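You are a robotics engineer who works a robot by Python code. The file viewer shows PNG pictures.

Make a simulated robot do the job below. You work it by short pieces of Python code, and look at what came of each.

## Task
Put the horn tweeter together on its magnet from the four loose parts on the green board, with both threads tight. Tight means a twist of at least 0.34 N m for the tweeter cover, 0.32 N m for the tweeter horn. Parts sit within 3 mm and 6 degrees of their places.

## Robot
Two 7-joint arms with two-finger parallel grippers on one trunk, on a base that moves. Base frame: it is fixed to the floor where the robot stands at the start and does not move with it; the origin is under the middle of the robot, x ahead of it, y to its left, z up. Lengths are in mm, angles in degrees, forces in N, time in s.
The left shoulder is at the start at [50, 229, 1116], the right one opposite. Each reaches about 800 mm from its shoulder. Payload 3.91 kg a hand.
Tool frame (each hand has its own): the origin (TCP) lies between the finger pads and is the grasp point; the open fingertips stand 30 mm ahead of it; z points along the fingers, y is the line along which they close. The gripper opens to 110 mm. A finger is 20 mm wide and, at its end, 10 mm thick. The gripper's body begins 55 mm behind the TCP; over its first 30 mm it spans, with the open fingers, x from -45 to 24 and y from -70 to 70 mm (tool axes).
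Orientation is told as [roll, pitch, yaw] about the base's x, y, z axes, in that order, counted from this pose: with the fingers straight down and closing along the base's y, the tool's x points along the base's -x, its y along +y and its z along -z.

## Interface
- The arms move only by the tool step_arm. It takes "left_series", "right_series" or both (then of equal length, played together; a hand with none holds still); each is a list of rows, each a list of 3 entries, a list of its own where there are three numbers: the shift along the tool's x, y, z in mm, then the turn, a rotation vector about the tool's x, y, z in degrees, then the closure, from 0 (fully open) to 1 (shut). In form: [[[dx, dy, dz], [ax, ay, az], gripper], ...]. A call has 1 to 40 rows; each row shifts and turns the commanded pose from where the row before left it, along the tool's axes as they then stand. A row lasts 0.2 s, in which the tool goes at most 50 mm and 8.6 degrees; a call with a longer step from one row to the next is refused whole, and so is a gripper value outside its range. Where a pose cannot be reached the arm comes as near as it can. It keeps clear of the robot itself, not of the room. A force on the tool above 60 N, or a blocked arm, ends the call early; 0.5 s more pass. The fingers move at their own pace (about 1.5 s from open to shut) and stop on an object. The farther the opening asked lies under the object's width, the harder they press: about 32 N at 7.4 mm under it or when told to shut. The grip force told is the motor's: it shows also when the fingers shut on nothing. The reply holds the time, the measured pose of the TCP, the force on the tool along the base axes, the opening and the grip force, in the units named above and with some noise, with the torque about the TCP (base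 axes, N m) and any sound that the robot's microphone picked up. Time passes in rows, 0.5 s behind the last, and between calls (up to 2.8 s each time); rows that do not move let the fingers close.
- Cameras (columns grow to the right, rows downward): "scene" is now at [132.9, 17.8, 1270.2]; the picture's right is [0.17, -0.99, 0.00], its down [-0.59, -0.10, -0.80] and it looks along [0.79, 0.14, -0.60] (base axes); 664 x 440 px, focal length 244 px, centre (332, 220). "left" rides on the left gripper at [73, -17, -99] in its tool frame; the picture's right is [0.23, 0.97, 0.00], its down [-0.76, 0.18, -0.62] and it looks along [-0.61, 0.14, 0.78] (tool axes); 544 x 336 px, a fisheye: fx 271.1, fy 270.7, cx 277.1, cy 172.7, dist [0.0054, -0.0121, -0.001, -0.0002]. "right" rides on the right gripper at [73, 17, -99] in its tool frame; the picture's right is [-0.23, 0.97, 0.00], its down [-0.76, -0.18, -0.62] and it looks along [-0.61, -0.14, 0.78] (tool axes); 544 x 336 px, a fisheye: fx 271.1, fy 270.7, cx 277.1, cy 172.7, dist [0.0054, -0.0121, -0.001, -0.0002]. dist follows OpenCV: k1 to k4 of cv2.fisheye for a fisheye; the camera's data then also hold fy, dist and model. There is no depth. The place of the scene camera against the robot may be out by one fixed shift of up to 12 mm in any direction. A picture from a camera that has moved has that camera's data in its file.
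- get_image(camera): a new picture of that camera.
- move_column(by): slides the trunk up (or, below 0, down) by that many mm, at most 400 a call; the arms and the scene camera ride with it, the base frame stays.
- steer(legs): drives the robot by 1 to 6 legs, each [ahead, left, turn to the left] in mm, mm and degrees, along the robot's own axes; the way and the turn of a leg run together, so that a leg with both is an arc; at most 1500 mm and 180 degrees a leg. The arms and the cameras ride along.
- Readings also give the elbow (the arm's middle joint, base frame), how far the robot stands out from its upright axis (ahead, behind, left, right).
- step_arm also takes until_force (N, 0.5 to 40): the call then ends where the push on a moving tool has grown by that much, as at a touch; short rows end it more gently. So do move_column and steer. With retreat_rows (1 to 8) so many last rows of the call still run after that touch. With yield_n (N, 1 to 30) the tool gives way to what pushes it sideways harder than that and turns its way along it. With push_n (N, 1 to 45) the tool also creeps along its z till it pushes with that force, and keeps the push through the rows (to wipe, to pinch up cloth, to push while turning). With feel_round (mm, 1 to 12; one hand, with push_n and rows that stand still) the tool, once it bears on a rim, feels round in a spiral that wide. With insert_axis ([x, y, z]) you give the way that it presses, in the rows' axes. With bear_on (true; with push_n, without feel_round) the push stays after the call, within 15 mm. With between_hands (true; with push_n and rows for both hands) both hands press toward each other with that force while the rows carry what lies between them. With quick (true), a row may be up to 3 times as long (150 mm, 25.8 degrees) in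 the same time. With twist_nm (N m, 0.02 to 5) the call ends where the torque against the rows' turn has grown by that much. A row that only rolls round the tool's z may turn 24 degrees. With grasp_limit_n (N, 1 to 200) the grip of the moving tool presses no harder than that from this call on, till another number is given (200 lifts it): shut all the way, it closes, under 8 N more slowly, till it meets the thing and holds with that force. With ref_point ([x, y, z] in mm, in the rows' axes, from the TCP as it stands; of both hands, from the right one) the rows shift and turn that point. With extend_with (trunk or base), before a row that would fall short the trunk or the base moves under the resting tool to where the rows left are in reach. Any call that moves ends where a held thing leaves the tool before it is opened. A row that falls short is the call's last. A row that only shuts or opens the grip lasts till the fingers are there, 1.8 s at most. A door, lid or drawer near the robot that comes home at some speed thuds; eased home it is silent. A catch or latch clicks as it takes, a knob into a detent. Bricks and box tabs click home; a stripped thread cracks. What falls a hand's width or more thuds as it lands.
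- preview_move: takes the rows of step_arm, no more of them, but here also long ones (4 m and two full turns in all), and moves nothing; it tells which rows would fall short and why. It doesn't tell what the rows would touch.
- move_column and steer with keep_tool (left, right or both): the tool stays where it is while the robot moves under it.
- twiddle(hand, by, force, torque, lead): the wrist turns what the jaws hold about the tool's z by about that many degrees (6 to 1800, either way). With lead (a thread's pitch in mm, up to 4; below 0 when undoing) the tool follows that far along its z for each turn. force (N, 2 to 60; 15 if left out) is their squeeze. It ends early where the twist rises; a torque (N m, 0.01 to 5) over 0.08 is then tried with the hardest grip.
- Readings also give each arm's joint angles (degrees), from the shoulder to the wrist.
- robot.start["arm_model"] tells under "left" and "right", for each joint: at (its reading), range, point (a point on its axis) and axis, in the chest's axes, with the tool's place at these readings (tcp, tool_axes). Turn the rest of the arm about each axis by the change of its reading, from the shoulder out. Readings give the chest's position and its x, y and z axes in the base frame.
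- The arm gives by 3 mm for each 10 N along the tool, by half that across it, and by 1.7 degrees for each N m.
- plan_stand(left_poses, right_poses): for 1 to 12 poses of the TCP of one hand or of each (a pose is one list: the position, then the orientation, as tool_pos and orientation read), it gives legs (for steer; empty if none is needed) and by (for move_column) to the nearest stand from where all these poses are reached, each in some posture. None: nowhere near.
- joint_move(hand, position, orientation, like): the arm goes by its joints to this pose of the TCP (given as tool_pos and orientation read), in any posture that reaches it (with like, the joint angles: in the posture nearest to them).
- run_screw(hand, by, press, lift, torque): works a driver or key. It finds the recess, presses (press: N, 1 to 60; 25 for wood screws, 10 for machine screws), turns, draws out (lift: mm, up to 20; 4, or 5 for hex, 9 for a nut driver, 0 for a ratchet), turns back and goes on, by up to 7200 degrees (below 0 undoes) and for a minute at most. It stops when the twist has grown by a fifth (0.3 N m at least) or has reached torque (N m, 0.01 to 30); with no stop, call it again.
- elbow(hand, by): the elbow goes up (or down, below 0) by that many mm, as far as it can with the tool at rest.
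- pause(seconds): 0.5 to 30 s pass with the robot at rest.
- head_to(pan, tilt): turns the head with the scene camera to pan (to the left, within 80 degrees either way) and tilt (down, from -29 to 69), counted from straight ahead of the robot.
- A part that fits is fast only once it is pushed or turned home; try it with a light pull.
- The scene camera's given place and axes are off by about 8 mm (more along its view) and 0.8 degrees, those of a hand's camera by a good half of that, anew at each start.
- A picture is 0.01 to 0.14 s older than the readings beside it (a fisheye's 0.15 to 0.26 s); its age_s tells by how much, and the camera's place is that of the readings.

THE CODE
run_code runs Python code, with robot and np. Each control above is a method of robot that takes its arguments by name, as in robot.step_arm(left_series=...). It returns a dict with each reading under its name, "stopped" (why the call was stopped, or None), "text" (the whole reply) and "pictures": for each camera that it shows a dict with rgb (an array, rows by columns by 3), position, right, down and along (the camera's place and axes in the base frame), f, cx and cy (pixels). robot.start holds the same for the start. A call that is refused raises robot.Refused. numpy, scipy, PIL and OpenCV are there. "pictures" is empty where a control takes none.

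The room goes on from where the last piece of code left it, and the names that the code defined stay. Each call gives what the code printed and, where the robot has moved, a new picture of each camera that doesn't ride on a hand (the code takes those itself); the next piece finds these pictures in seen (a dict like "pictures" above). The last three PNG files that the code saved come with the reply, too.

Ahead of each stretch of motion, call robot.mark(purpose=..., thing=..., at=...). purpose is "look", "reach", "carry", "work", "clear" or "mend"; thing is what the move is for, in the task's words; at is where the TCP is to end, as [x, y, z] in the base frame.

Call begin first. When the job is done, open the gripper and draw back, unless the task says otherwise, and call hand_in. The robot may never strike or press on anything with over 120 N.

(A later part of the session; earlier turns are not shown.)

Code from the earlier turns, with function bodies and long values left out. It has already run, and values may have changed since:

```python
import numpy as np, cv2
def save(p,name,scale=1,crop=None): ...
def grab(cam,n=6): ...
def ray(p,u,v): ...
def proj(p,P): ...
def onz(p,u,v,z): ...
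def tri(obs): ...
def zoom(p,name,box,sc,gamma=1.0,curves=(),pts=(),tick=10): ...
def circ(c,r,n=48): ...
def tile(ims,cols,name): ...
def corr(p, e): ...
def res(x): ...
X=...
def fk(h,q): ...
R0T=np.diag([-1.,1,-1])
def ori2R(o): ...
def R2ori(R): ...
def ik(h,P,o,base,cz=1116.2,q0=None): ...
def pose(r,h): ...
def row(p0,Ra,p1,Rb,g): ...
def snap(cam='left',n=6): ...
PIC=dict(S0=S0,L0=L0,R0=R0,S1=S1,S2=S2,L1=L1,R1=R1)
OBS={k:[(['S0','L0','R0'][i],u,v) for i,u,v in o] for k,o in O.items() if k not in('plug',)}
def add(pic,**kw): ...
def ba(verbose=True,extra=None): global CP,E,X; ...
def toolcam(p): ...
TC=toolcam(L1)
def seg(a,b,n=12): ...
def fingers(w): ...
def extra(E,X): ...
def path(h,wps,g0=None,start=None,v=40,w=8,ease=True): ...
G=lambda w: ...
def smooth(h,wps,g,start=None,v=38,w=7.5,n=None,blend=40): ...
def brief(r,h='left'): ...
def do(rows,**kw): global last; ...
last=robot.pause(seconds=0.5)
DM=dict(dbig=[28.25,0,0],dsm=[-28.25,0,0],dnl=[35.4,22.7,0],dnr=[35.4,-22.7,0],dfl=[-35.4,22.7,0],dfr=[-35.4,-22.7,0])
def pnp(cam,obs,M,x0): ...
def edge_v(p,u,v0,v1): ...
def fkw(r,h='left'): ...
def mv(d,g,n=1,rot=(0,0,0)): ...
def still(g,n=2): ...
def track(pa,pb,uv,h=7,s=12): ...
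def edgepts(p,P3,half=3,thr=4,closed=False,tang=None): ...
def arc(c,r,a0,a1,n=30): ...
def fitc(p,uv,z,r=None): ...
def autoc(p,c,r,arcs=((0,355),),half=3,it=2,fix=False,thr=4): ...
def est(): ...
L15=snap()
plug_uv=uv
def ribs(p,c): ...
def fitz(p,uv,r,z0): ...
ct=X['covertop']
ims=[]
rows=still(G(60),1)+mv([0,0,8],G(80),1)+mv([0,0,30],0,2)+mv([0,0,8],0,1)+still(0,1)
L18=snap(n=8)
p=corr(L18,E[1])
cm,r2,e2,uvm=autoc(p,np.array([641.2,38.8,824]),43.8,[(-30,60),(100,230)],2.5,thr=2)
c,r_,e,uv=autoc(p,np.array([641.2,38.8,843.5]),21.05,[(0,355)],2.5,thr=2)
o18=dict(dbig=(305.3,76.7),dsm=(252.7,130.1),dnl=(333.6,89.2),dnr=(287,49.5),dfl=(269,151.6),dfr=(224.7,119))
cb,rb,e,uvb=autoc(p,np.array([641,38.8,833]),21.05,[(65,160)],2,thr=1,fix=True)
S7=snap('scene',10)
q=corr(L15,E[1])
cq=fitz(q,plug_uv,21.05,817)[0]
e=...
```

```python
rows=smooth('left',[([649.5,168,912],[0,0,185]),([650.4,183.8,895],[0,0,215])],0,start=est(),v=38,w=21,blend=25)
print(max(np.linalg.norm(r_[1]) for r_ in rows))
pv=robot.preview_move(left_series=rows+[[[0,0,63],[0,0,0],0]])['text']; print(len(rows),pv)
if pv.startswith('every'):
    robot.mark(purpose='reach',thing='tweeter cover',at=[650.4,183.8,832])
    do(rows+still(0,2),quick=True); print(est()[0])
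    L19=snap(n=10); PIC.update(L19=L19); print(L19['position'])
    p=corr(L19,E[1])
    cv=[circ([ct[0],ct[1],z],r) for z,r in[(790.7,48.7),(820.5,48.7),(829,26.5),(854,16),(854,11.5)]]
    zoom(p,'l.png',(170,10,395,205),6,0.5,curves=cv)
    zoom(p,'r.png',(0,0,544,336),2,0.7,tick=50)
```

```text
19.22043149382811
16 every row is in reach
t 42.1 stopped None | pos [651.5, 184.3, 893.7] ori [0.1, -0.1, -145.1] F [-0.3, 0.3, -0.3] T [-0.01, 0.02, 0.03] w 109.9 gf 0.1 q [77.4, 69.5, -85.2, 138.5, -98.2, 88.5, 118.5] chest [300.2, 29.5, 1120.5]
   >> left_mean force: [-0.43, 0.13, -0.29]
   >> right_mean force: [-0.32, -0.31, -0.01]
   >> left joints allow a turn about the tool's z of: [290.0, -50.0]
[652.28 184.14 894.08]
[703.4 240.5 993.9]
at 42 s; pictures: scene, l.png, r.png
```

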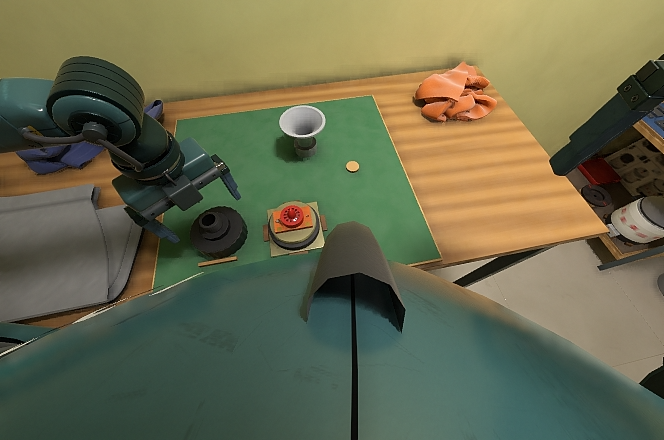

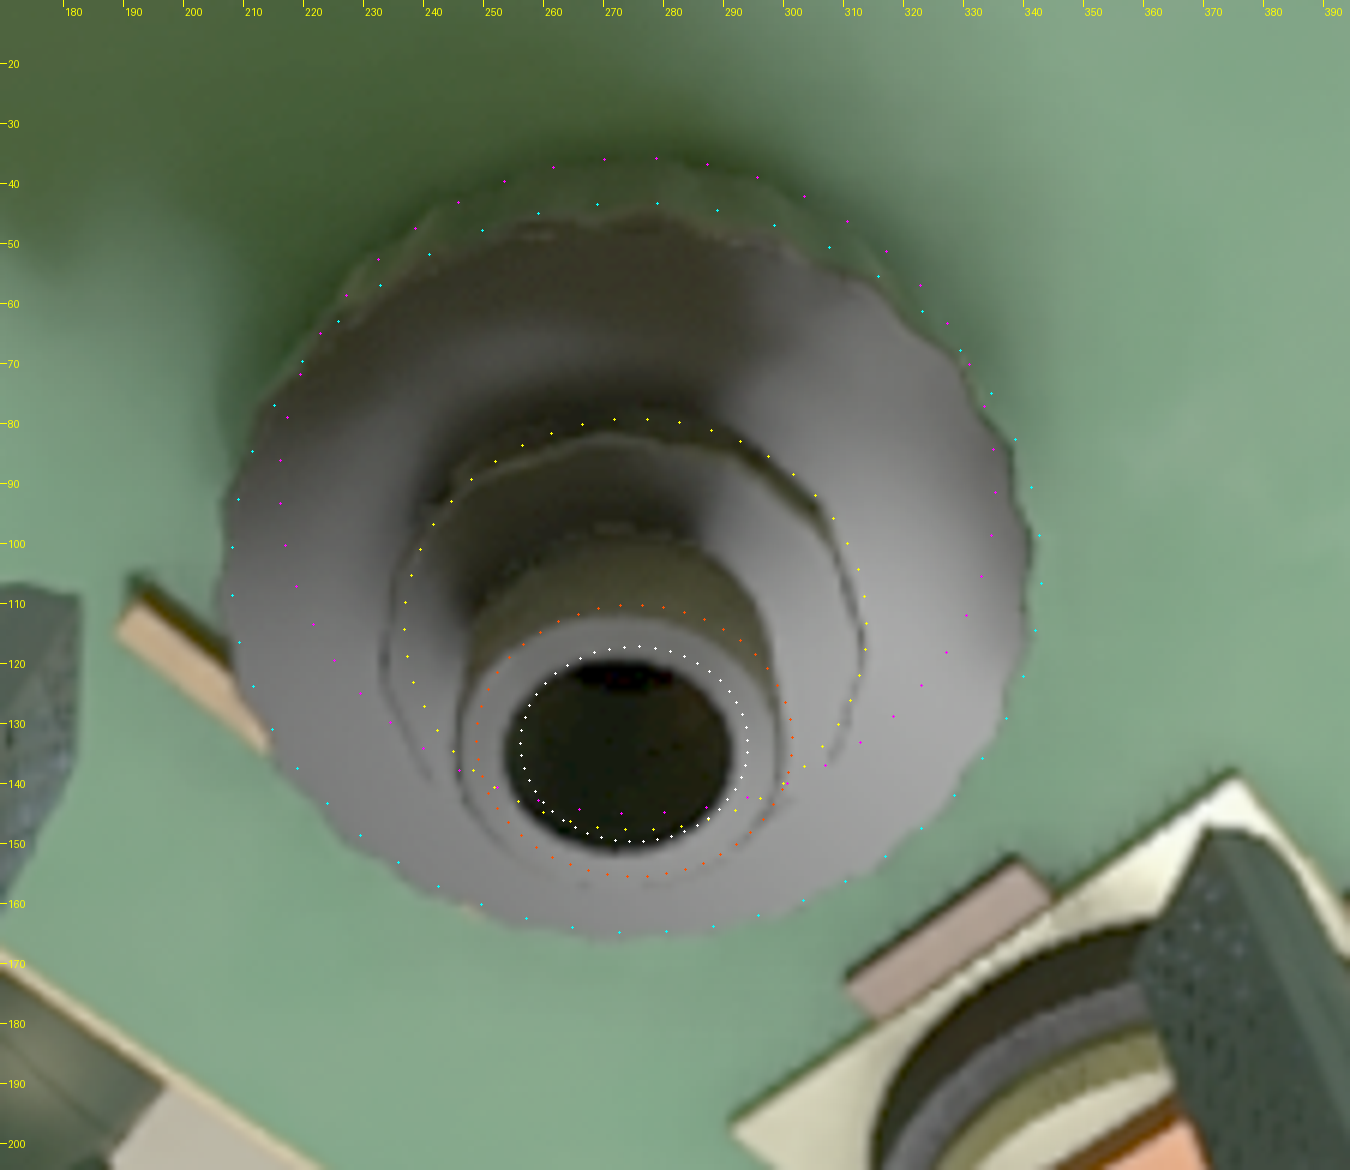

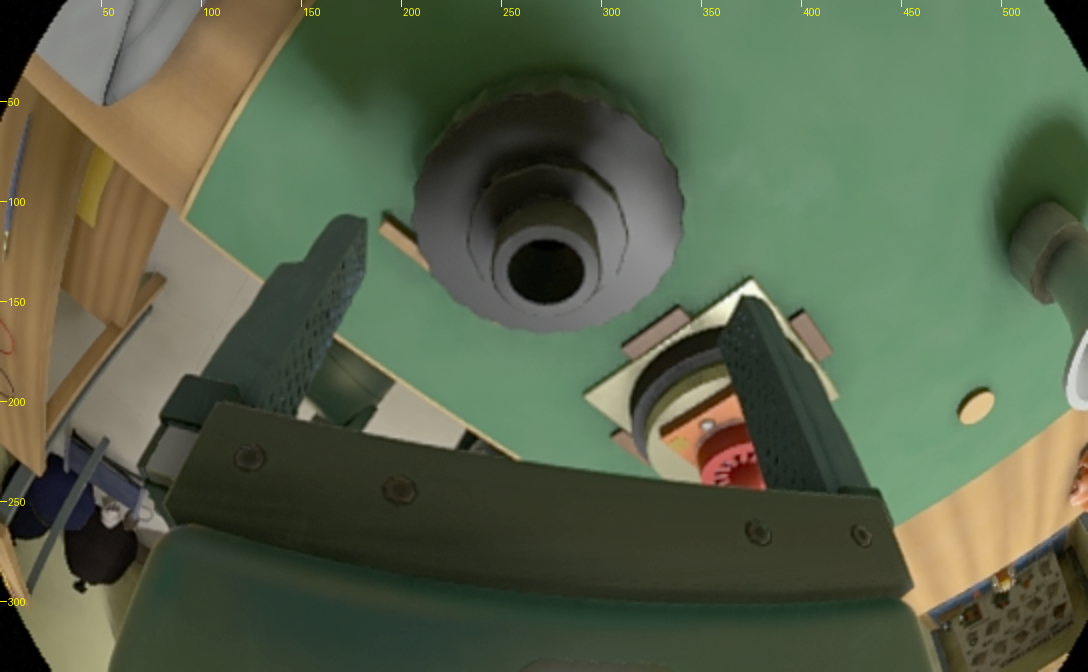

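```python
ch,rh,e,uvh=autoc(p,onz(p,272.7,135.7,854),11.5,[(0,355)],2.5); print(ch,rh,e)
add('L19',pnl=(290.8,197.5),pfl=(375.3,137.3),covertop=tuple(proj(p,ch)[0]),batl=(191,112.3))
add('L16',pnl=(267.5,1.0),pfl=(373.6,97.4),pnr=(181.8,109.7))
add('L18',pfl=(365,83.3),pnr=(192.6,93.2),pfr=(283,157.4))
add('L12',pnr=(212.8,17.8),pfr=(338.5,72.6))
for k in DM: OBS[k]=[o for o in OBS[k] if o[0]!='L3']
ba(extra=extra); print(np.array(extra(E,X)))
p=CP['L19']; print(p['position']-corr(L19,E[1])['position'])
ct=X['covertop']
print(fitc(p,uvh,ct[2]))
for z in(820,822,824):
    cr,rr,e,uvr=autoc(p,onz(p,273.5,108,z),48.7,[(100,355)],3); print(cr,rr,e)
```

```text
[648.28 183.87 854.  ] 11.838745947736365 0.06795626537293664
cost 61.14980577943357
[[  3.63 -12.84   4.03  -0.14   0.17  -0.55]
 [ -0.05  -3.29  -5.9   -0.02  -0.17   0.02]
 [  1.17   0.18   7.12  -0.17  -0.13   0.09]]
sd [0.38 0.41 0.46 0.11 0.11 0.1 ]
mag [641.75  39.37 823.21] sd [0.58 0.49 1.21] res 0.25
bigpin [641.04  67.37 825.87] sd [0.64 0.5  1.18] res 0.34
smallpin [642.86  11.17 825.89] sd [0.65 0.59 1.18] res 0.28
nl [519.18 301.44 785.95] sd [1.55 1.41 2.34] res 0.34
nr [ 536.69 -232.23  785.94] sd [1.85 1.78 2.34] res 0.17
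pnl [586.53  89.35 793.73] sd [0.32 0.37 0.79] res 0.59
pnr [589.93 -15.73 793.82] sd [0.34 0.54 0.79] res 0.61
covertop [648.84 183.42 855.4 ] sd [0.41 0.4  0.84] res 0.93
batl [591.03 222.45 798.25] sd [0.55 0.52 1.  ] res 0.21
batr [593.46 152.05 798.27] sd [0.78 0.65 1.04] res 0.32
pfl [692.34  93.67 793.63] sd [0.35 0.31 0.81] res 0.74
pfr [696.09 -12.12 793.69] sd [0.43 0.48 0.83] res 0.57
plug [669.65 -91.22 802.15] sd [0.57 0.86 1.23] res 0.84
dbig [945.88 189.83 799.8 ] sd [0.66 0.38 1.26] res 0.53
dsm [1002.48  181.76  799.78] sd [1.04 0.42 1.29] res 0.56
dnl [941.93 213.32 799.8 ] sd [0.65 0.47 1.28] res 0.52
dnr [935.61 168.47 799.72] sd [0.61 0.36 1.27] res 0.49
dfl [1012.34  203.38  799.81] sd [1.12 0.49 1.3 ] res 0.36
dfr [1006.33  158.63  799.87] sd [1.08 0.44 1.29] res 0.41
horn [852.3   -5.45 872.56] sd [2.08 0.94 2.55] res 0.35
[ 0.16  1.38 -0.27  0.27 -1.1   0.78  0.07 -0.46  1.4   1.47 -1.17  0.63
 -1.55 -1.21]
[ 0.06 -0.51  0.43]
(array([648.69, 183.42, 855.4 ]), np.float64(11.783493966396556), np.float64(0.06774580102171512))
[648.36 182.9  820.  ] 49.30624889325087 0.4053537014573436
[649.02 183.63 822.  ] 48.7718647319156 0.4027928559963172
[649.7  184.44 824.  ] 48.27580128606391 0.36746448037970936
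at 42 s; pictures: none, as the robot has not moved
```

```python
robot.mark(purpose='reach',thing='tweeter cover',at=[648.8,183.7,832.5])
rows=smooth('left',[([648.9,183.7,872],[0,0,215]),([648.9,183.7,832.5],[0,0,215])],0,start=est(),n=6,blend=10)
print([np.round(r_[1],1) for r_ in rows][:2])
```

```text
[array([ -0. ,   0.1, -32.8]), array([ -0.1,   0.1, -65.5])]
at 42 s; pictures: none, as the robot has not moved
```

```python
rows=smooth('left',[([648.9,183.7,872],[0,0,-145]),([648.9,183.7,832.5],[0,0,-145])],0,start=est(),n=6,blend=10)
do(rows+still(0,2)); print(est()[0])
L20=snap(n=10); PIC.update(L20=L20); print(L20['position'])
p=corr(L20,E[1])
ch,rh,e,uvh=autoc(p,ct,11.8,[(0,355)],5); print(ch,rh,e,fitz(p,uvh,11.78,855))
cr,rr,e,uvr=autoc(p,np.array([ch[0],ch[1],821.7]),48.8,[(-40,110),(145,280)],3); print(cr,rr,e,fitz(p,uvr,48.8,822))
print('tcp by camera',L20['position']-L20['tR']@np.array([73.42,-16.5,-99.1]))
zoom(p,'l.png',(160,30,405,235),5,0.5,pts=list(uvh[::3])+list(uvr[::2]))
```

```text
t 43.8 stopped None | pos [648.5, 182.5, 833.1] ori [0.1, -0.1, -145.4] F [-0.3, -0.1, -0.5] T [0.0, 0.01, 0.01] w 109.9 gf 0.1 q [70.6, 68.0, -92.5, 135.9, -109.9, 81.0, 119.2] chest [299.9, 28.8, 1121.9]
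   >> left_mean force: [-0.02, -0.14, -0.01]
   >> right_mean force: [0.23, -0.19, 0.53]
   >> left joints allow a turn about the tool's z of: [290.0, -50.0]
[648.11 183.1  833.02]
[698.6 239.9 932.2]
[647.66 182.42 855.4 ] 13.628291700145214 0.2716397005455784 (array([655.14, 190.85, 866.17]), np.float64(11.78000000000501), np.float64(0.23883433612316018))
[647.15 182.64 821.7 ] 48.328201412008276 0.4696052169926652 (array([646.6 , 182.03, 820.6 ]), np.float64(48.79999999992802), np.float64(0.47363759287595997))
tcp by camera [647.49 184.39 833.26]
at 44 s; pictures: scene, l.png
```

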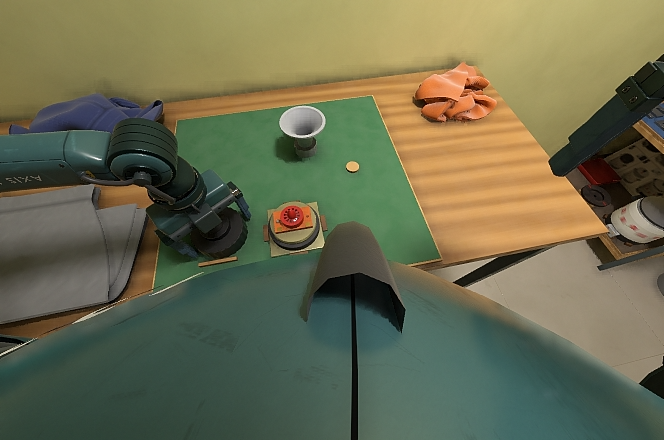

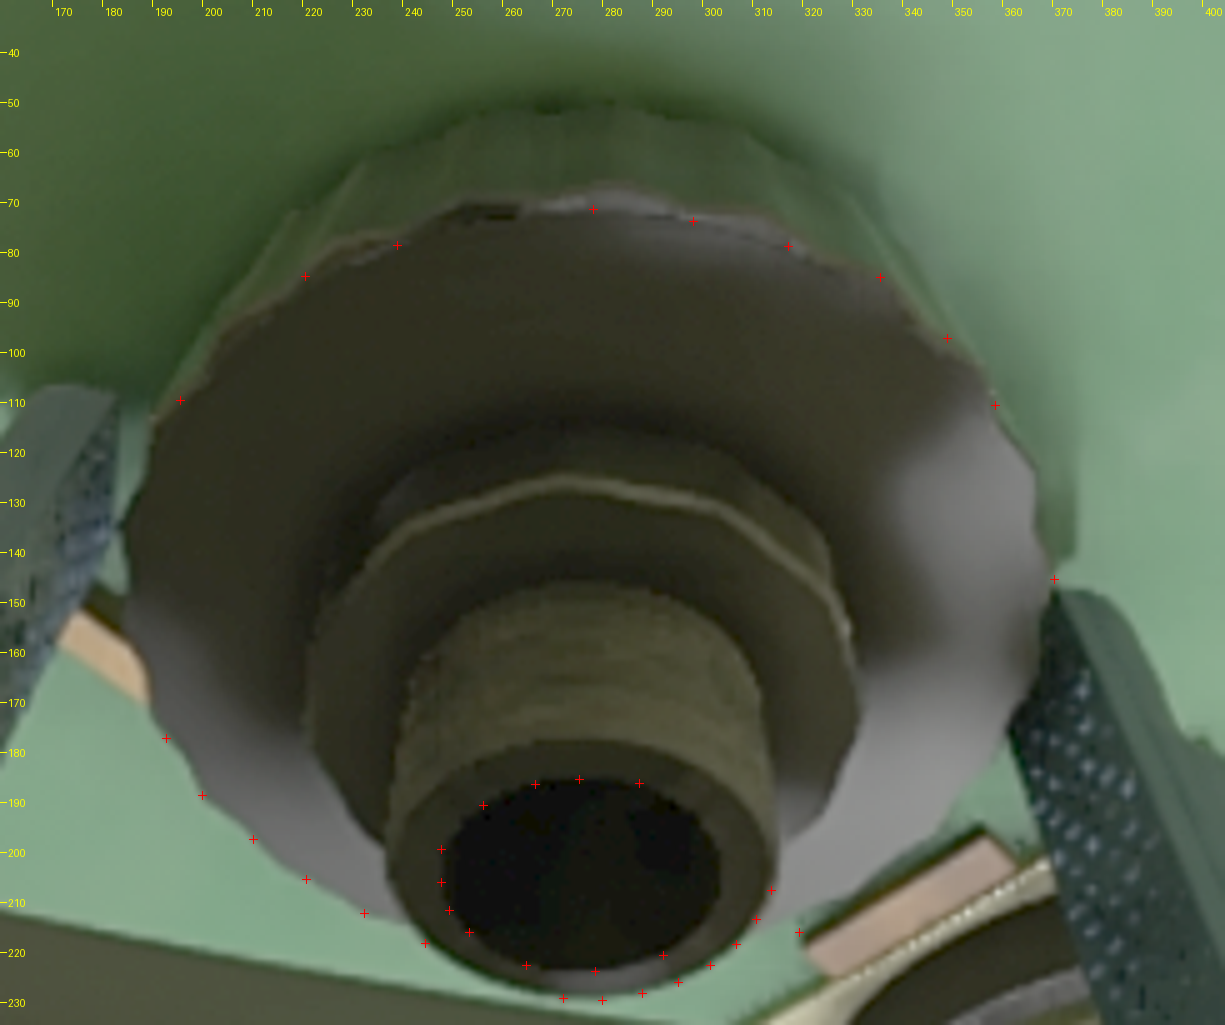

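```python
uv0=[(247.8,204),(256,190.5),(275.5,185.3),(296,191),(303.6,203),(296,218),(278,223.6),(256,218)]
ch,rh,e=fitc(p,uv0,855); ch,rh,e,uvh=autoc(p,ch,rh,[(0,355)],1.5,thr=1); print(ch,rh,e,fitz(p,uvh,11.78,855))
# a level copy of the hand camera in the tool's frame (z up): x,y as for yaw 0
def tcam(pic):
    q=dict(corr(TC,E[1])); q['rgb']=pic['rgb']
    for k in('position','right','down','along'): q[k]=R0T@q[k]
    return q
q=tcam(L20); print('tool frame: hole',fitz(q,uvh,11.78,20),'rim',fitz(q,uvr,48.8,-10))
for z in(20,21,22): print(fitc(q,uvh,z))
for z in(-13,-12,-11): print(fitc(q,uvr,z))
```

```text
[647.25 184.47 855.  ] 11.825097309154355 0.0995350125499499 (array([647.46, 184.7 , 855.3 ]), np.float64(11.780000000000639), np.float64(0.09917435648063311))
tool frame: hole (array([-0.05, -0.25, 21.95]), np.float64(11.780000000072986), np.float64(0.0976425079419112)) rim (array([  2.05,   1.39, -12.78]), np.float64(48.79999998644601), np.float64(0.480235146708214))
(array([ 1.9 ,  0.18, 20.  ]), np.float64(12.068497855160855), np.float64(0.09994736830665474))
(array([ 0.9 , -0.04, 21.  ]), np.float64(11.920735013422902), np.float64(0.09876676830139353))
(array([-0.09, -0.26, 22.  ]), np.float64(11.772973031730954), np.float64(0.09758638287437904))
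(array([  2.2 ,   1.43, -13.  ]), np.float64(48.89372092804033), np.float64(0.4810507211100443))
(array([  1.49,   1.26, -12.  ]), np.float64(48.46774420571968), np.float64(0.47734317486240485))
(array([  0.78,   1.09, -11.  ]), np.float64(48.0417649763836), np.float64(0.47363473402528555))
at 44 s; pictures: none, as the robot has not moved
```

```python
do(still(1,3),grasp_limit_n=200)
L21=snap(n=6); q=tcam(L21); c0,r0,e,uvh=autoc(q,np.array([0,0,22.]),11.78,[(0,355)],2.5,thr=1); print('hole in tool',fitz(q,uvh,11.78,22))
if last['left_grasp_force']>25 and last['left_grip_width']>90:
    s0=est()
    rows=smooth('left',[([s0[0][0],s0[0][1]-3,924],[0,0,-143]),([641.2,39,926],[0,0,-122]),([641.2,38.8,888],[0,0,-122])],1,start=s0,v=25,blend=24)
    pv=robot.preview_move(left_series=rows)['text']; print(len(rows),pv)
    if pv.startswith('every'):
        robot.mark(purpose='carry',thing='tweeter cover',at=[641.2,38.8,866])
        do(rows+still(1,2)); print(est()[0])
        L22=snap(n=10); PIC.update(L22=L22); print(L22['position'])
        p=corr(L22,E[1])
        zoom(p,'l.png',(160,0,405,235),5,0.5,pts=list(uvh[::6])+[proj(p,X[k])[0] for k in('pnl','pfl','pnr','pfr')])
```

```text
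t 45.0 stopped None | pos [648.5, 182.5, 833.3] ori [0.1, -0.1, -145.4] F [0.6, -0.8, -0.1] T [0.07, -0.02, 0.05] w 96.3 gf 31.7 q [70.6, 68.0, -92.5, 136.0, -109.9, 81.1, 119.2] chest [299.9, 28.8, 1121.9]
   >> left_mean force: [0.19, 0.04, -0.24]
   >> right_mean force: [-0.16, -0.03, 0.15]
   >> left joints allow a turn about the tool's z of: [290.0, -50.0]
hole in tool (array([-0.02,  0.36, 21.96]), np.float64(11.780000000022355), np.float64(0.07847075409235416))
13 every row is in reach
t 48.1 stopped None | pos [643.8, 39.8, 886.5] ori [-0.1, -0.1, -122.0] F [0.9, -0.1, -1.2] T [-0.02, -0.05, -0.01] w 96.3 gf 31.8 q [78.6, 36.4, -87.5, 126.2, -99.8, 91.9, 162.4] chest [299.9, 28.8, 1121.6]
   >> left_mean force: [-0.09, -0.19, -1.35]
   >> right_mean force: [0.07, -0.2, 0.02]
   >> left joints allow a turn about the tool's z of: [330.0, -10.0]
[642.79  39.14 887.13]
[667.  110.5 987.3]
at 48 s; pictures: scene, l.png
```

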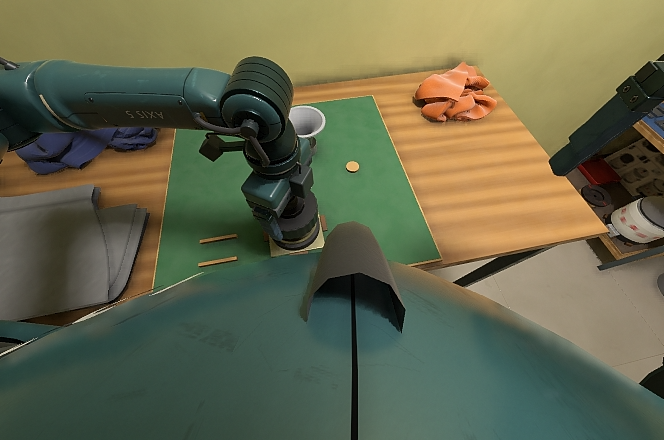

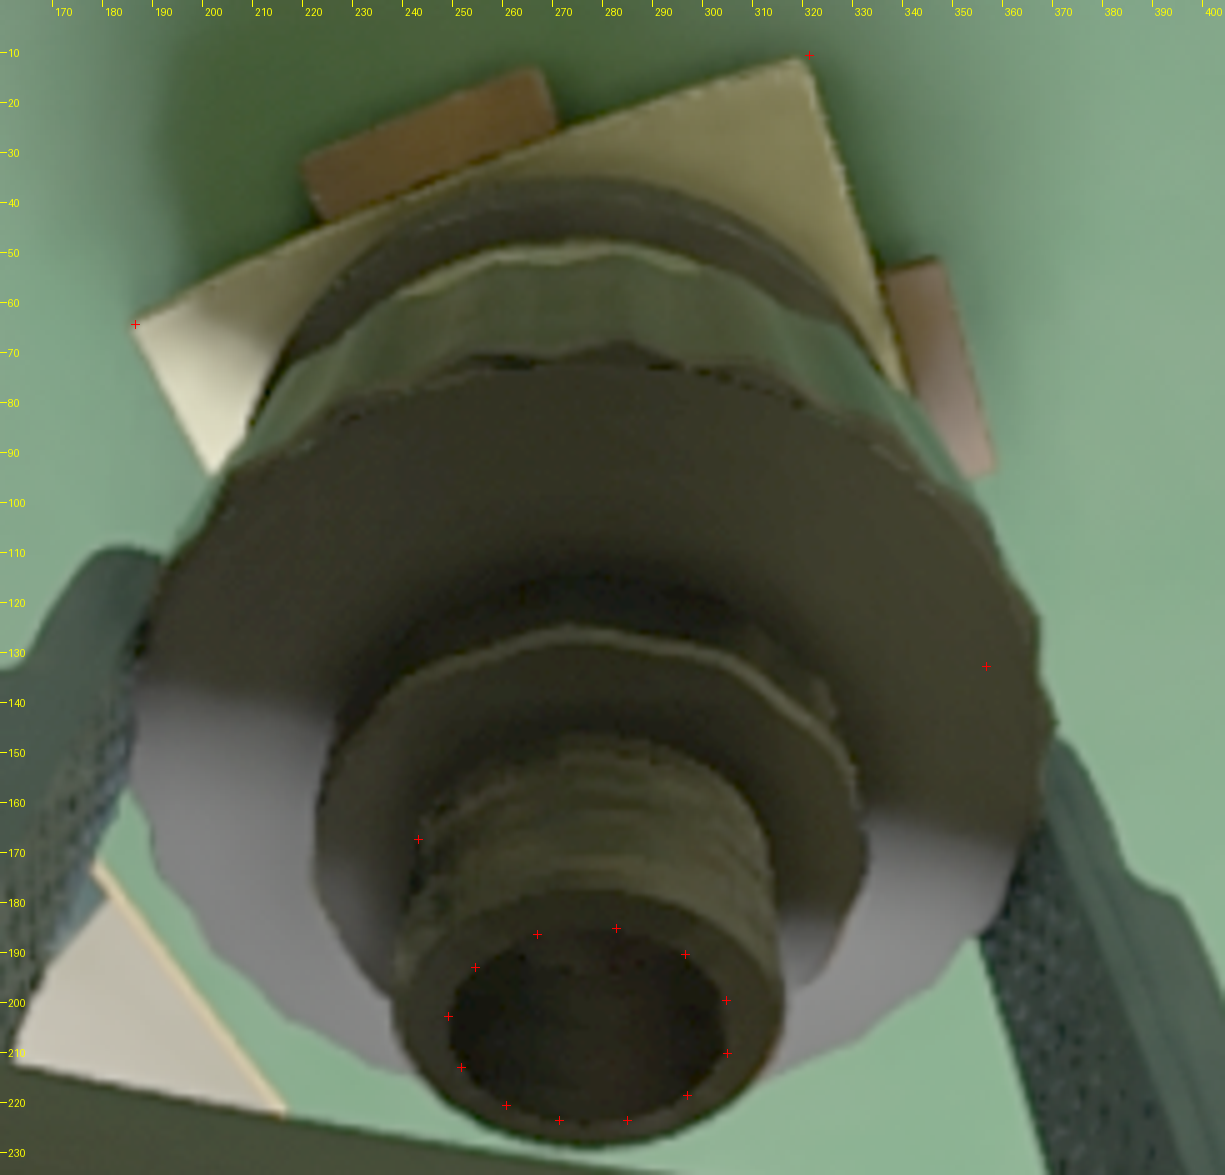

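```python
MC=np.mean([X[k] for k in('pnl','pnr','pfl','pfr')],0); print(MC)
for z in(792.5,793.7,795):
    a=onz(p,185.8,64.8,z); b=onz(p,320.3,10.3,z); d=b-a; n=np.array([d[1],-d[0],0]); print(z,np.linalg.norm(d),np.degrees(np.arctan2(d[1],d[0])),(a+b)/2+n/2)
print('cover',fitz(p,uvh,11.78,909))
q=tcam(L22)
cr,rr,e,uvr=autoc(q,np.array([0.5,0.5,-11.6]),48.3,[(35,110),(130,250),(285,350)],2.5,thr=1.5); print('rim',cr,rr,e,fitc(p,uvr,p['position'][2]-q['position'][2]-11.6))
zoom(q,'l.png',(160,0,405,235),5,0.5,pts=uvr,curves=[circ([0,0.4,-43.5],48.3)])
```

```text
[641.22  38.79 793.72]
792.5 106.69919697165105 2.532127578351464 [640.9   38.31 792.5 ]
793.7 106.05043758689685 2.5321275783514583 [641.07  38.78 793.7 ]
795 105.34761492007995 2.5321275783514534 [641.26  39.3  795.  ]
cover (array([642.23,  39.3 , 910.31]), np.float64(11.779999999999514), np.float64(0.07514496972463292))
rim [  0.01   0.25 -11.6 ] 48.26290464263265 0.3002041875385153 (array([641.85,  39.22, 876.59]), np.float64(48.325653548748825), np.float64(0.2902403098204509))
at 48 s; pictures: l.png
```

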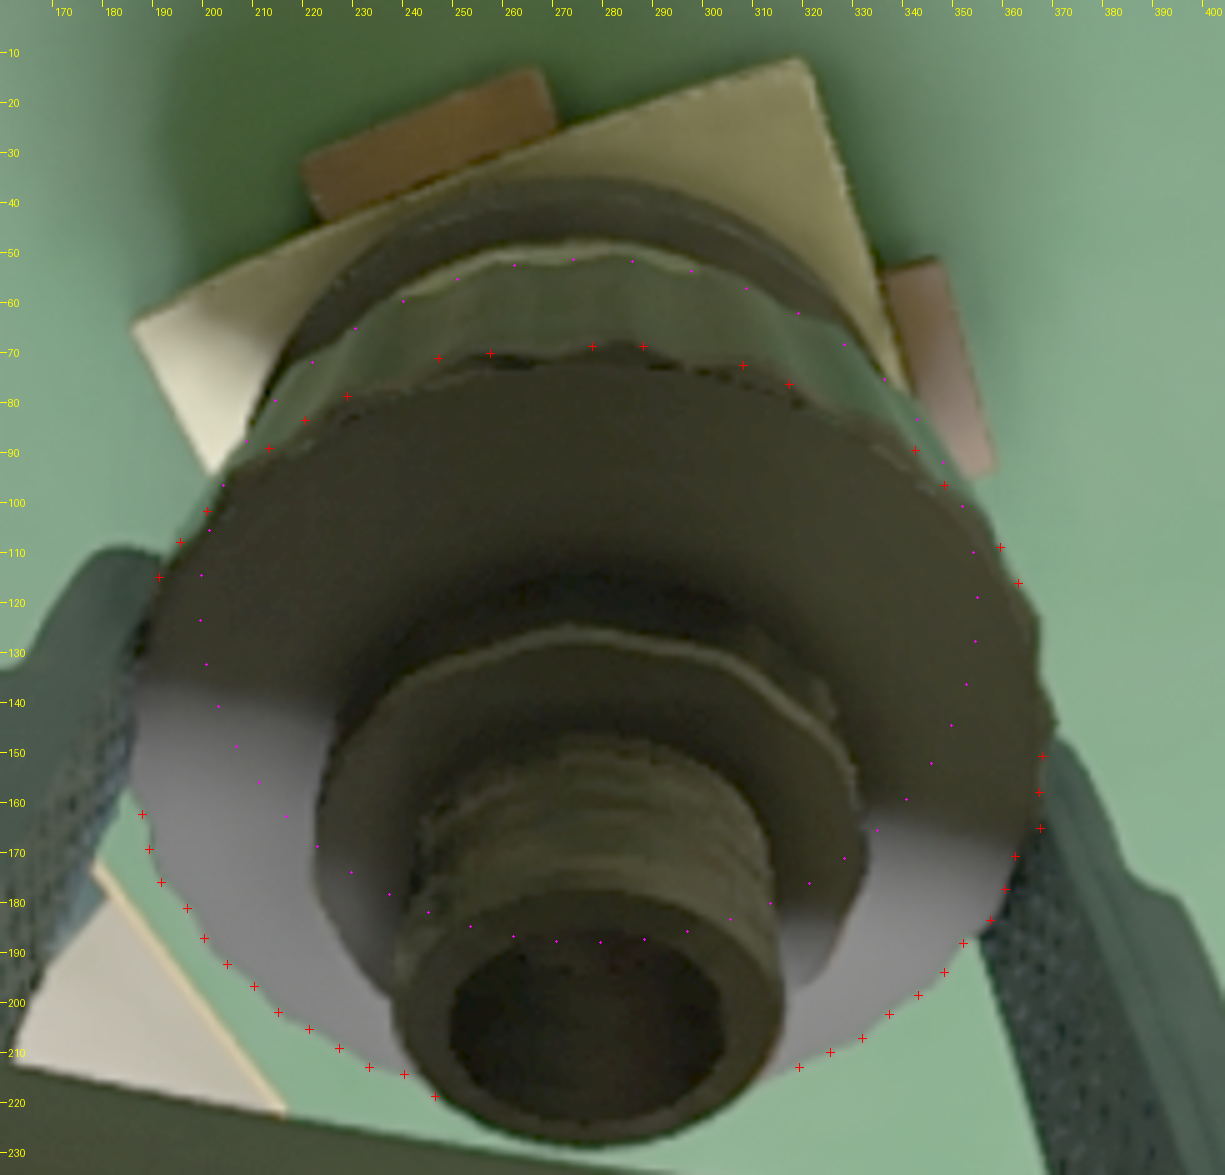

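```python
robot.mark(purpose='carry',thing='tweeter cover',at=[642,39,864])
do(mv([-0.6,-0.1,-12],1,3)+mv([0,0,-17],1,12),until_force=4); print(est()[0],fkw(last))
L23=snap(n=10); PIC.update(L23=L23); print(L23['position']); p=corr(L23,E[1])
print('cover',fitz(p,uvh,11.78,890))
zoom(p,'l.png',(160,0,405,235),5,0.5,pts=list(uvh[::6])+list(uvr[::3])+[proj(p,X[k])[0] for k in('pnl','pfl','pnr','pfr')])
```

```text
t 50.8 stopped stopped in row 11 (left hand): the force on the tool changed by as much as was asked; the commanded pose now lies on the row's line, as far along as the tool got | pos [642.2, 39.6, 866.0] ori [0.3, 0.0, -121.9] F [-1.7, 0.5, -1.3] T [-0.09, -0.23, 0.05] w 96.3 gf 32.5 q [76.3, 36.4, -89.5, 125.9, -103.6, 90.2, 162.3] chest [299.7, 28.8, 1121.6]
   >> left joints allow a turn about the tool's z of: [330.0, -10.0]
   >> stopped in row 11 (left hand): the force on the tool changed by as much as was asked; the commanded pose now lies on the row's line, as far along as the tool got
[641.43  39.08 866.47] (array([640.81,  38.74, 866.72]), array([   0.21,   -0.  , -121.95]))
[665.4 110.6 966.6]
cover (array([641.03,  39.3 , 889.59]), np.float64(11.77999999999883), np.float64(0.07631466749387172))
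at 51 s; pictures: scene, l.png
```

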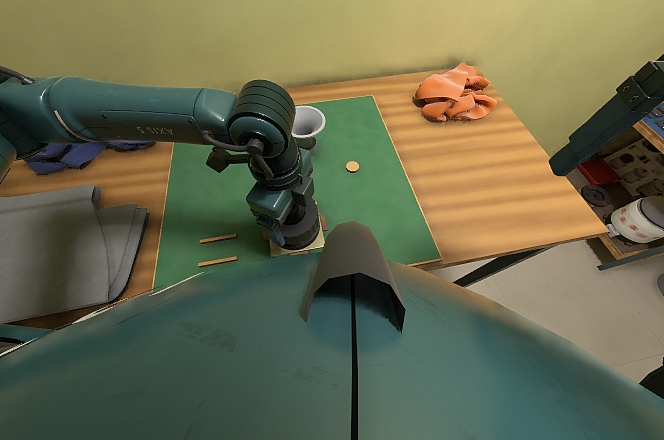

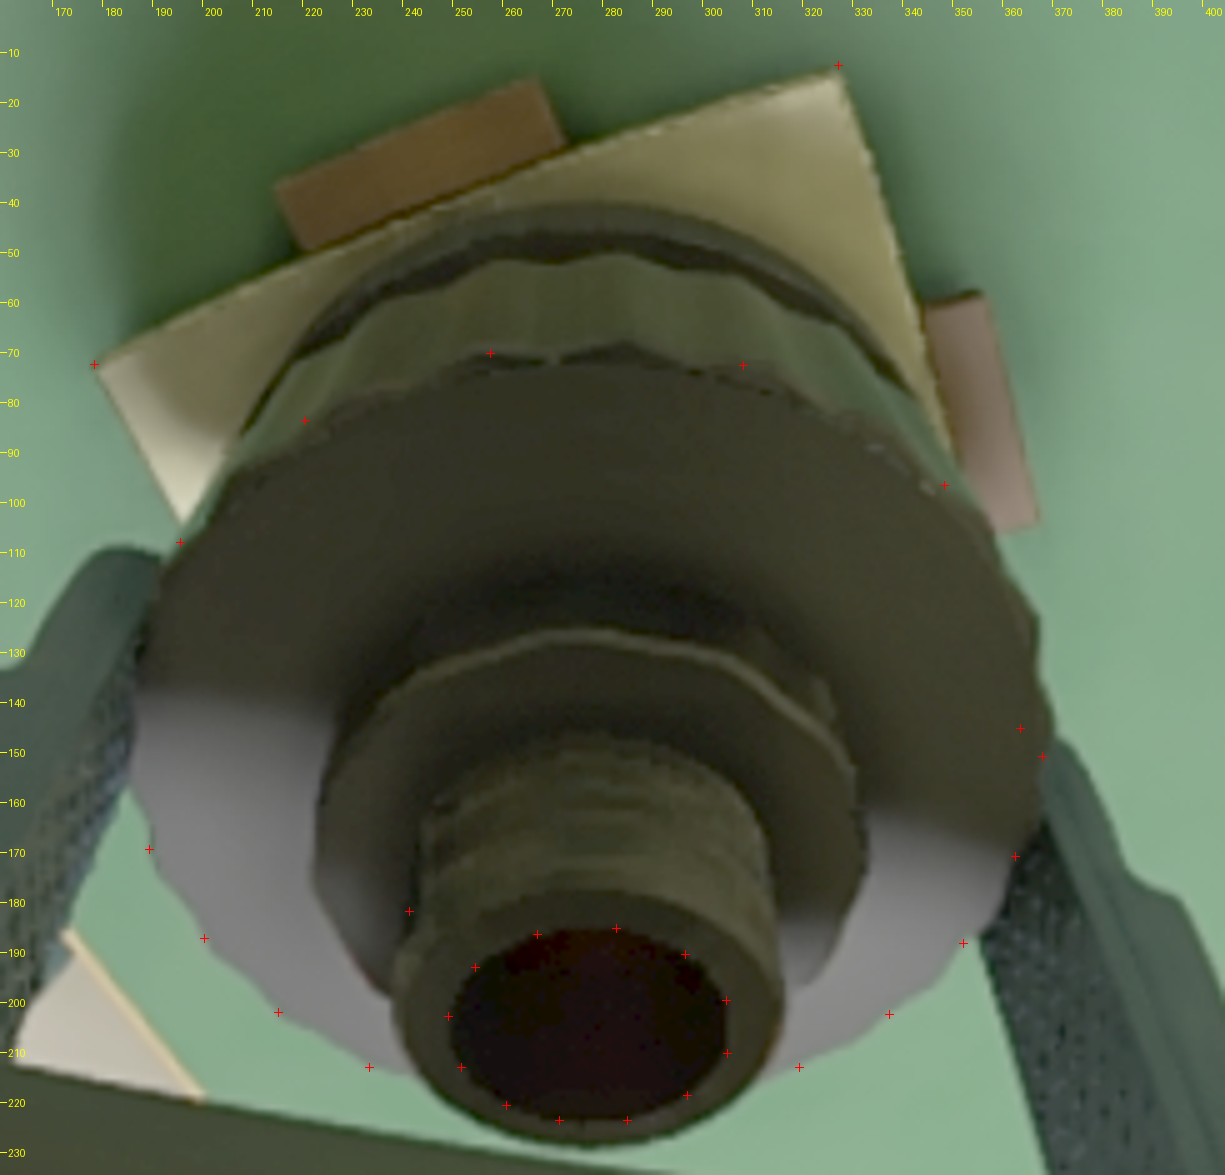

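```python
def turn(deg,step,g=1,ramp=True):
    n=int(np.ceil(abs(deg)/step))+(1 if ramp else 0); w=np.ones(n)
    if ramp and n>2: w[0]=w[-1]=.5
    return [[[0,0,0],[0,0,float(deg*x/w.sum())],float(g)] for x in w]
robot.mark(purpose='work',thing='tweeter cover',at=[641.5,39,860])
do(turn(180,12)+still(1,2),push_n=5,twist_nm=0.2); print(est()[0],fkw(last))
L24=snap(n=8); PIC.update(L24=L24); p=corr(L24,E[1]); q=tcam(L24)
c0,r0,e,uvh2=autoc(q,np.array([0,0.3,22.]),11.78,[(0,355)],2.5,thr=1); print('hole in tool',fitz(q,uvh2,11.78,22),'world',fitz(p,uvh2,11.78,890))
zoom(p,'l.png',(160,0,405,235),5,0.5,pts=list(uvh[::6])+list(uvr[::3])+[proj(p,X[k])[0] for k in('pnl','pfl','pnr','pfr')])
```

```text
t 54.5 stopped None | pos [640.4, 39.5, 864.9] ori [0.3, -0.3, 58.5] F [-0.9, 6.6, 4.7] T [-0.05, 0.05, 0.07] w 96.3 gf 31.9 q [83.8, 35.9, -97.4, 125.5, -100.4, 84.4, -16.3] chest [299.6, 29.3, 1121.6]
   >> left_mean force: [-0.32, 6.42, 3.43]
   >> right_mean force: [-0.4, 0.29, 0.1]
   >> left joints allow a turn about the tool's z of: [150.0, -190.0]
[641.36  40.03 865.15] (array([641.4 ,  39.97, 865.79]), array([ 0.22, -0.33, 58.41]))
hole in tool (array([ 0.43,  0.44, 21.69]), np.float64(11.779999998916619), np.float64(0.09273094267201998)) world (array([642.6 ,  40.34, 887.61]), np.float64(11.779999999990014), np.float64(0.08525340203288323))
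at 55 s; pictures: scene, l.png
```

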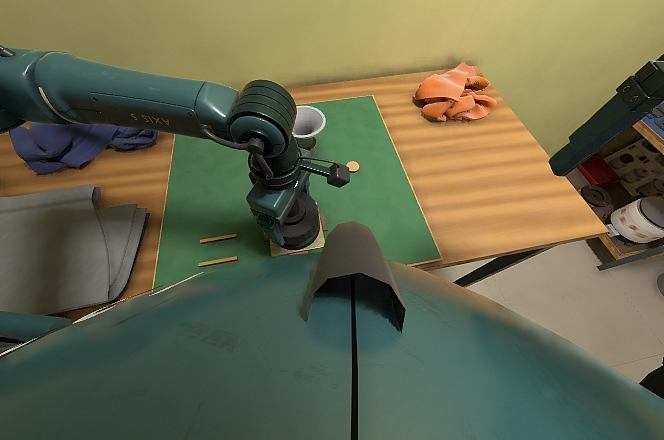

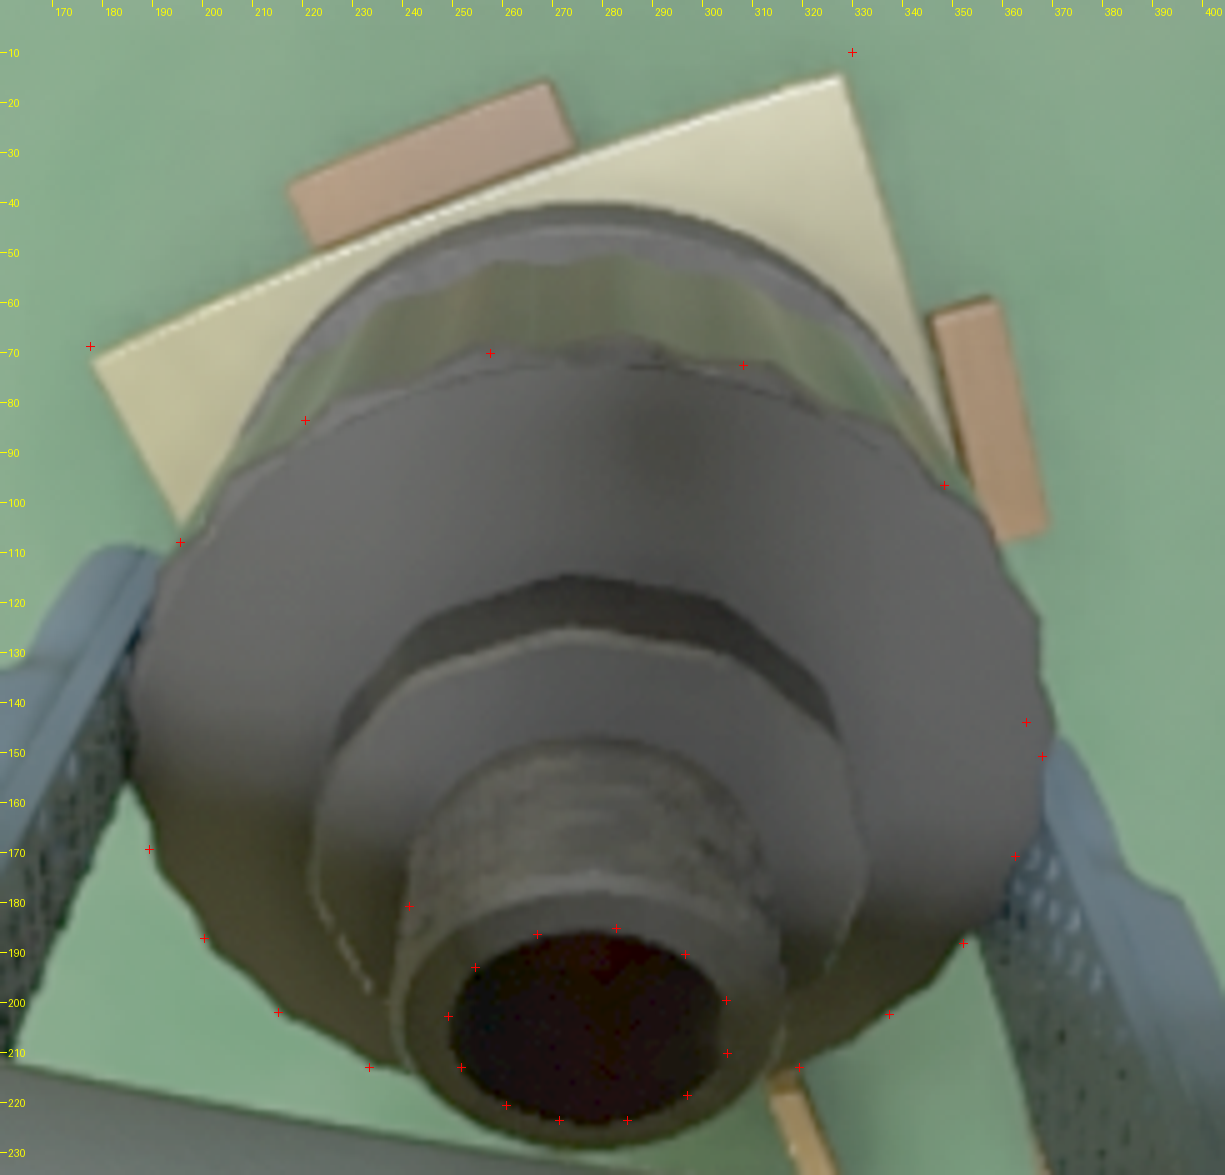

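```python
def shifted(rows,d):
    rows=[[list(a),list(b),g] for a,b,g in rows]; rows[0][0]=[float(x) for x in pose(last,'left')[1].T@np.array(d,float)]; return rows
do(shifted(turn(148,7)+still(1,2),[0,0.7,0]),push_n=5,twist_nm=0.18); print(est()[0],fkw(last))
L25=snap(n=8); PIC.update(L25=L25); p=corr(L25,E[1]); q=tcam(L25)
c0,r0,e,uvh2=autoc(q,np.array([0,0.3,22.]),11.78,[(0,355)],2.5,thr=1); print('hole in tool',fitz(q,uvh2,11.78,22),'world',fitz(p,uvh2,11.78,890))
zoom(p,'l.png',(160,0,405,235),5,0.5,pts=list(uvh[::6])+list(uvr[::3])+[proj(p,X[k])[0] for k in('pnl','pfl','pnr','pfr')])
```

```text
t 59.8 stopped None | pos [642.2, 38.6, 864.5] ori [0.2, -0.1, -89.8] F [-0.3, -2.2, 3.3] T [0.06, -0.01, 0.04] w 96.3 gf 32.2 q [88.9, 35.2, -102.9, 125.7, -99.0, 79.6, -163.5] chest [299.5, 28.7, 1121.6]
   >> left_mean force: [-1.48, -2.29, 2.85]
   >> right_mean force: [-0.24, -0.66, 0.01]
   >> left joints allow a turn about the tool's z of: [10.0, -340.0]
[641.54  38.6  864.59] (array([641.41,  38.63, 864.98]), array([  0.29,  -0.04, -89.77]))
hole in tool (array([ 0.03,  0.4 , 21.88]), np.float64(11.780000000132597), np.float64(0.07622589916169176)) world (array([640.89,  38.85, 887.16]), np.float64(11.780000000000667), np.float64(0.07551899840969689))
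at 60 s; pictures: scene, l.png
```

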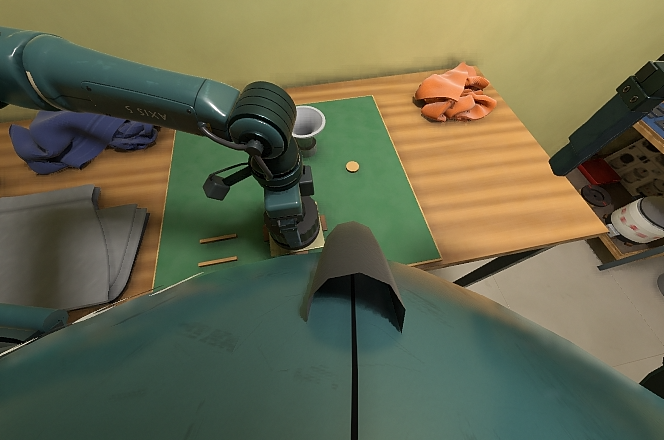

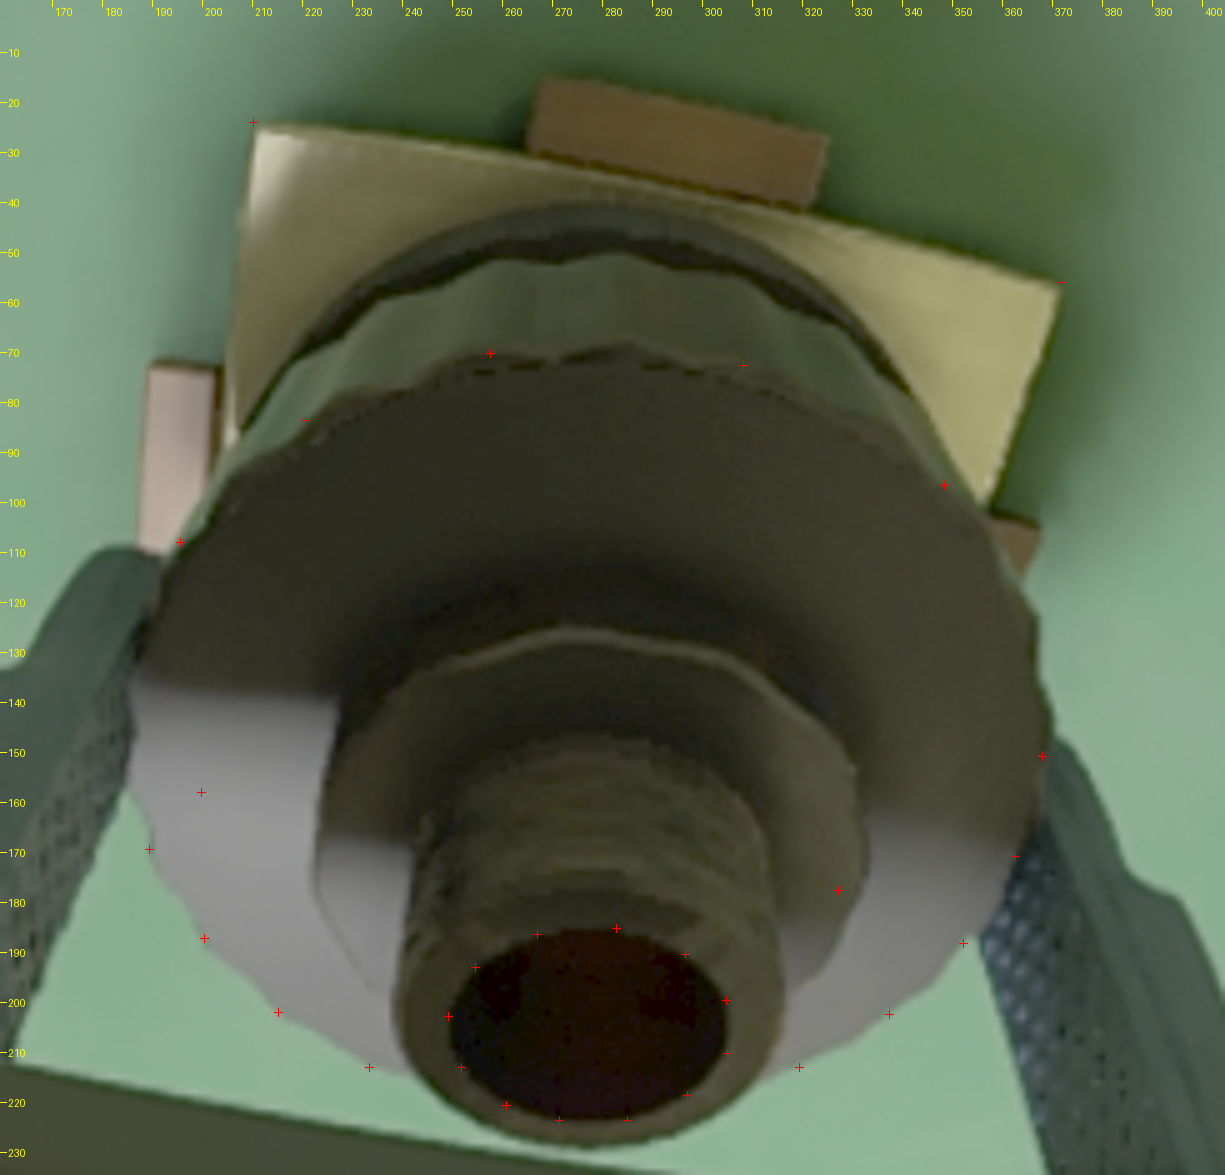

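```python
robot.mark(purpose='work',thing='tweeter cover',at=[641.5,39,861])
do(still(0,1)+turn(-324,23,0)+still(0,1)); print(est()[0])
do(still(1,3),grasp_limit_n=11); print(est()[0])
def covercheck(show=True):
    global p,Lc
    Lc=snap(n=8); p=corr(Lc,E[1]); q=tcam(Lc); best=None
    for z in(22,23,24,25,26):
        c0,r0,e,u=autoc(q,np.array([0,0.3,z]),11.78,[(0,355)],2,thr=1)
        if best is None or (e+abs(r0-11.78)*.2)/len(u)<best[0]: best=((e+abs(r0-11.78)*.2)/len(u),u)
    u=best[1]; print('hole in tool',fitz(q,u,11.78,22)[0],'world',fitz(p,u,11.78,890)[0])
    return zoom(p,'l.png' if show else None,(160,0,405,235),4 if show else 3,0.5,pts=list(u[::6])+[proj(p,X[k])[0] for k in('pnl','pfl','pnr','pfr')])
a=covercheck(False)
do(turn(324,9)+still(1,2),push_n=3,twist_nm=0.15); print(est()[0],fkw(last))
b=covercheck(False); tile([a,b],2,'l.png')
```

```text
t 64.2 stopped None | pos [641.2, 39.2, 862.6] ori [-0.2, -0.1, -125.6] F [-0.3, -0.4, 0.0] T [0.02, 0.05, -0.02] w 110.3 gf 0.0 q [68.7, 36.0, -82.2, 125.4, -106.7, 95.9, 156.6] chest [301.1, 29.3, 1120.8]
   >> left joints allow a turn about the tool's z of: [330.0, -20.0]
[642.15  39.3  862.89]
t 65.7 stopped None | pos [640.9, 39.5, 862.6] ori [-0.3, 0.1, -125.8] F [-0.5, -0.4, -1.0] T [-0.03, 0.0, 0.01] w 97.7 gf 9.2 q [68.7, 36.0, -82.2, 125.4, -106.7, 95.9, 156.4] chest [301.1, 29.3, 1120.8]
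   >> left_mean force: [-0.29, 0.33, -0.17]
   >> right_mean force: [-0.02, -0.05, -0.13]
   >> left joints allow a turn about the tool's z of: [330.0, -20.0]
[641.59  39.82 862.16]
hole in tool [ 0.48 -0.   24.53] world [640.24  39.78 886.96]
t 74.5 stopped None | pos [640.6, 39.6, 860.8] ori [0.2, 0.1, -90.0] F [-0.4, 0.0, 3.2] T [0.04, 0.01, 0.06] w 97.7 gf 9.7 q [85.8, 35.7, -100.5, 125.6, -100.6, 81.5, -164.1] chest [301.0, 29.3, 1120.8]
   >> left_mean force: [0.22, 0.24, 3.15]
   >> right_mean force: [0.08, -0.02, 0.15]
   >> left joints allow a turn about the tool's z of: [10.0, -340.0]
[641.59  39.8  860.37] (array([642.51,  39.72, 860.16]), array([  0.18,  -0.07, -89.94]))
hole in tool [ 0.75  0.31 24.7 ] world [641.36  39.4  885.71]
at 75 s; pictures: scene, l.png
```

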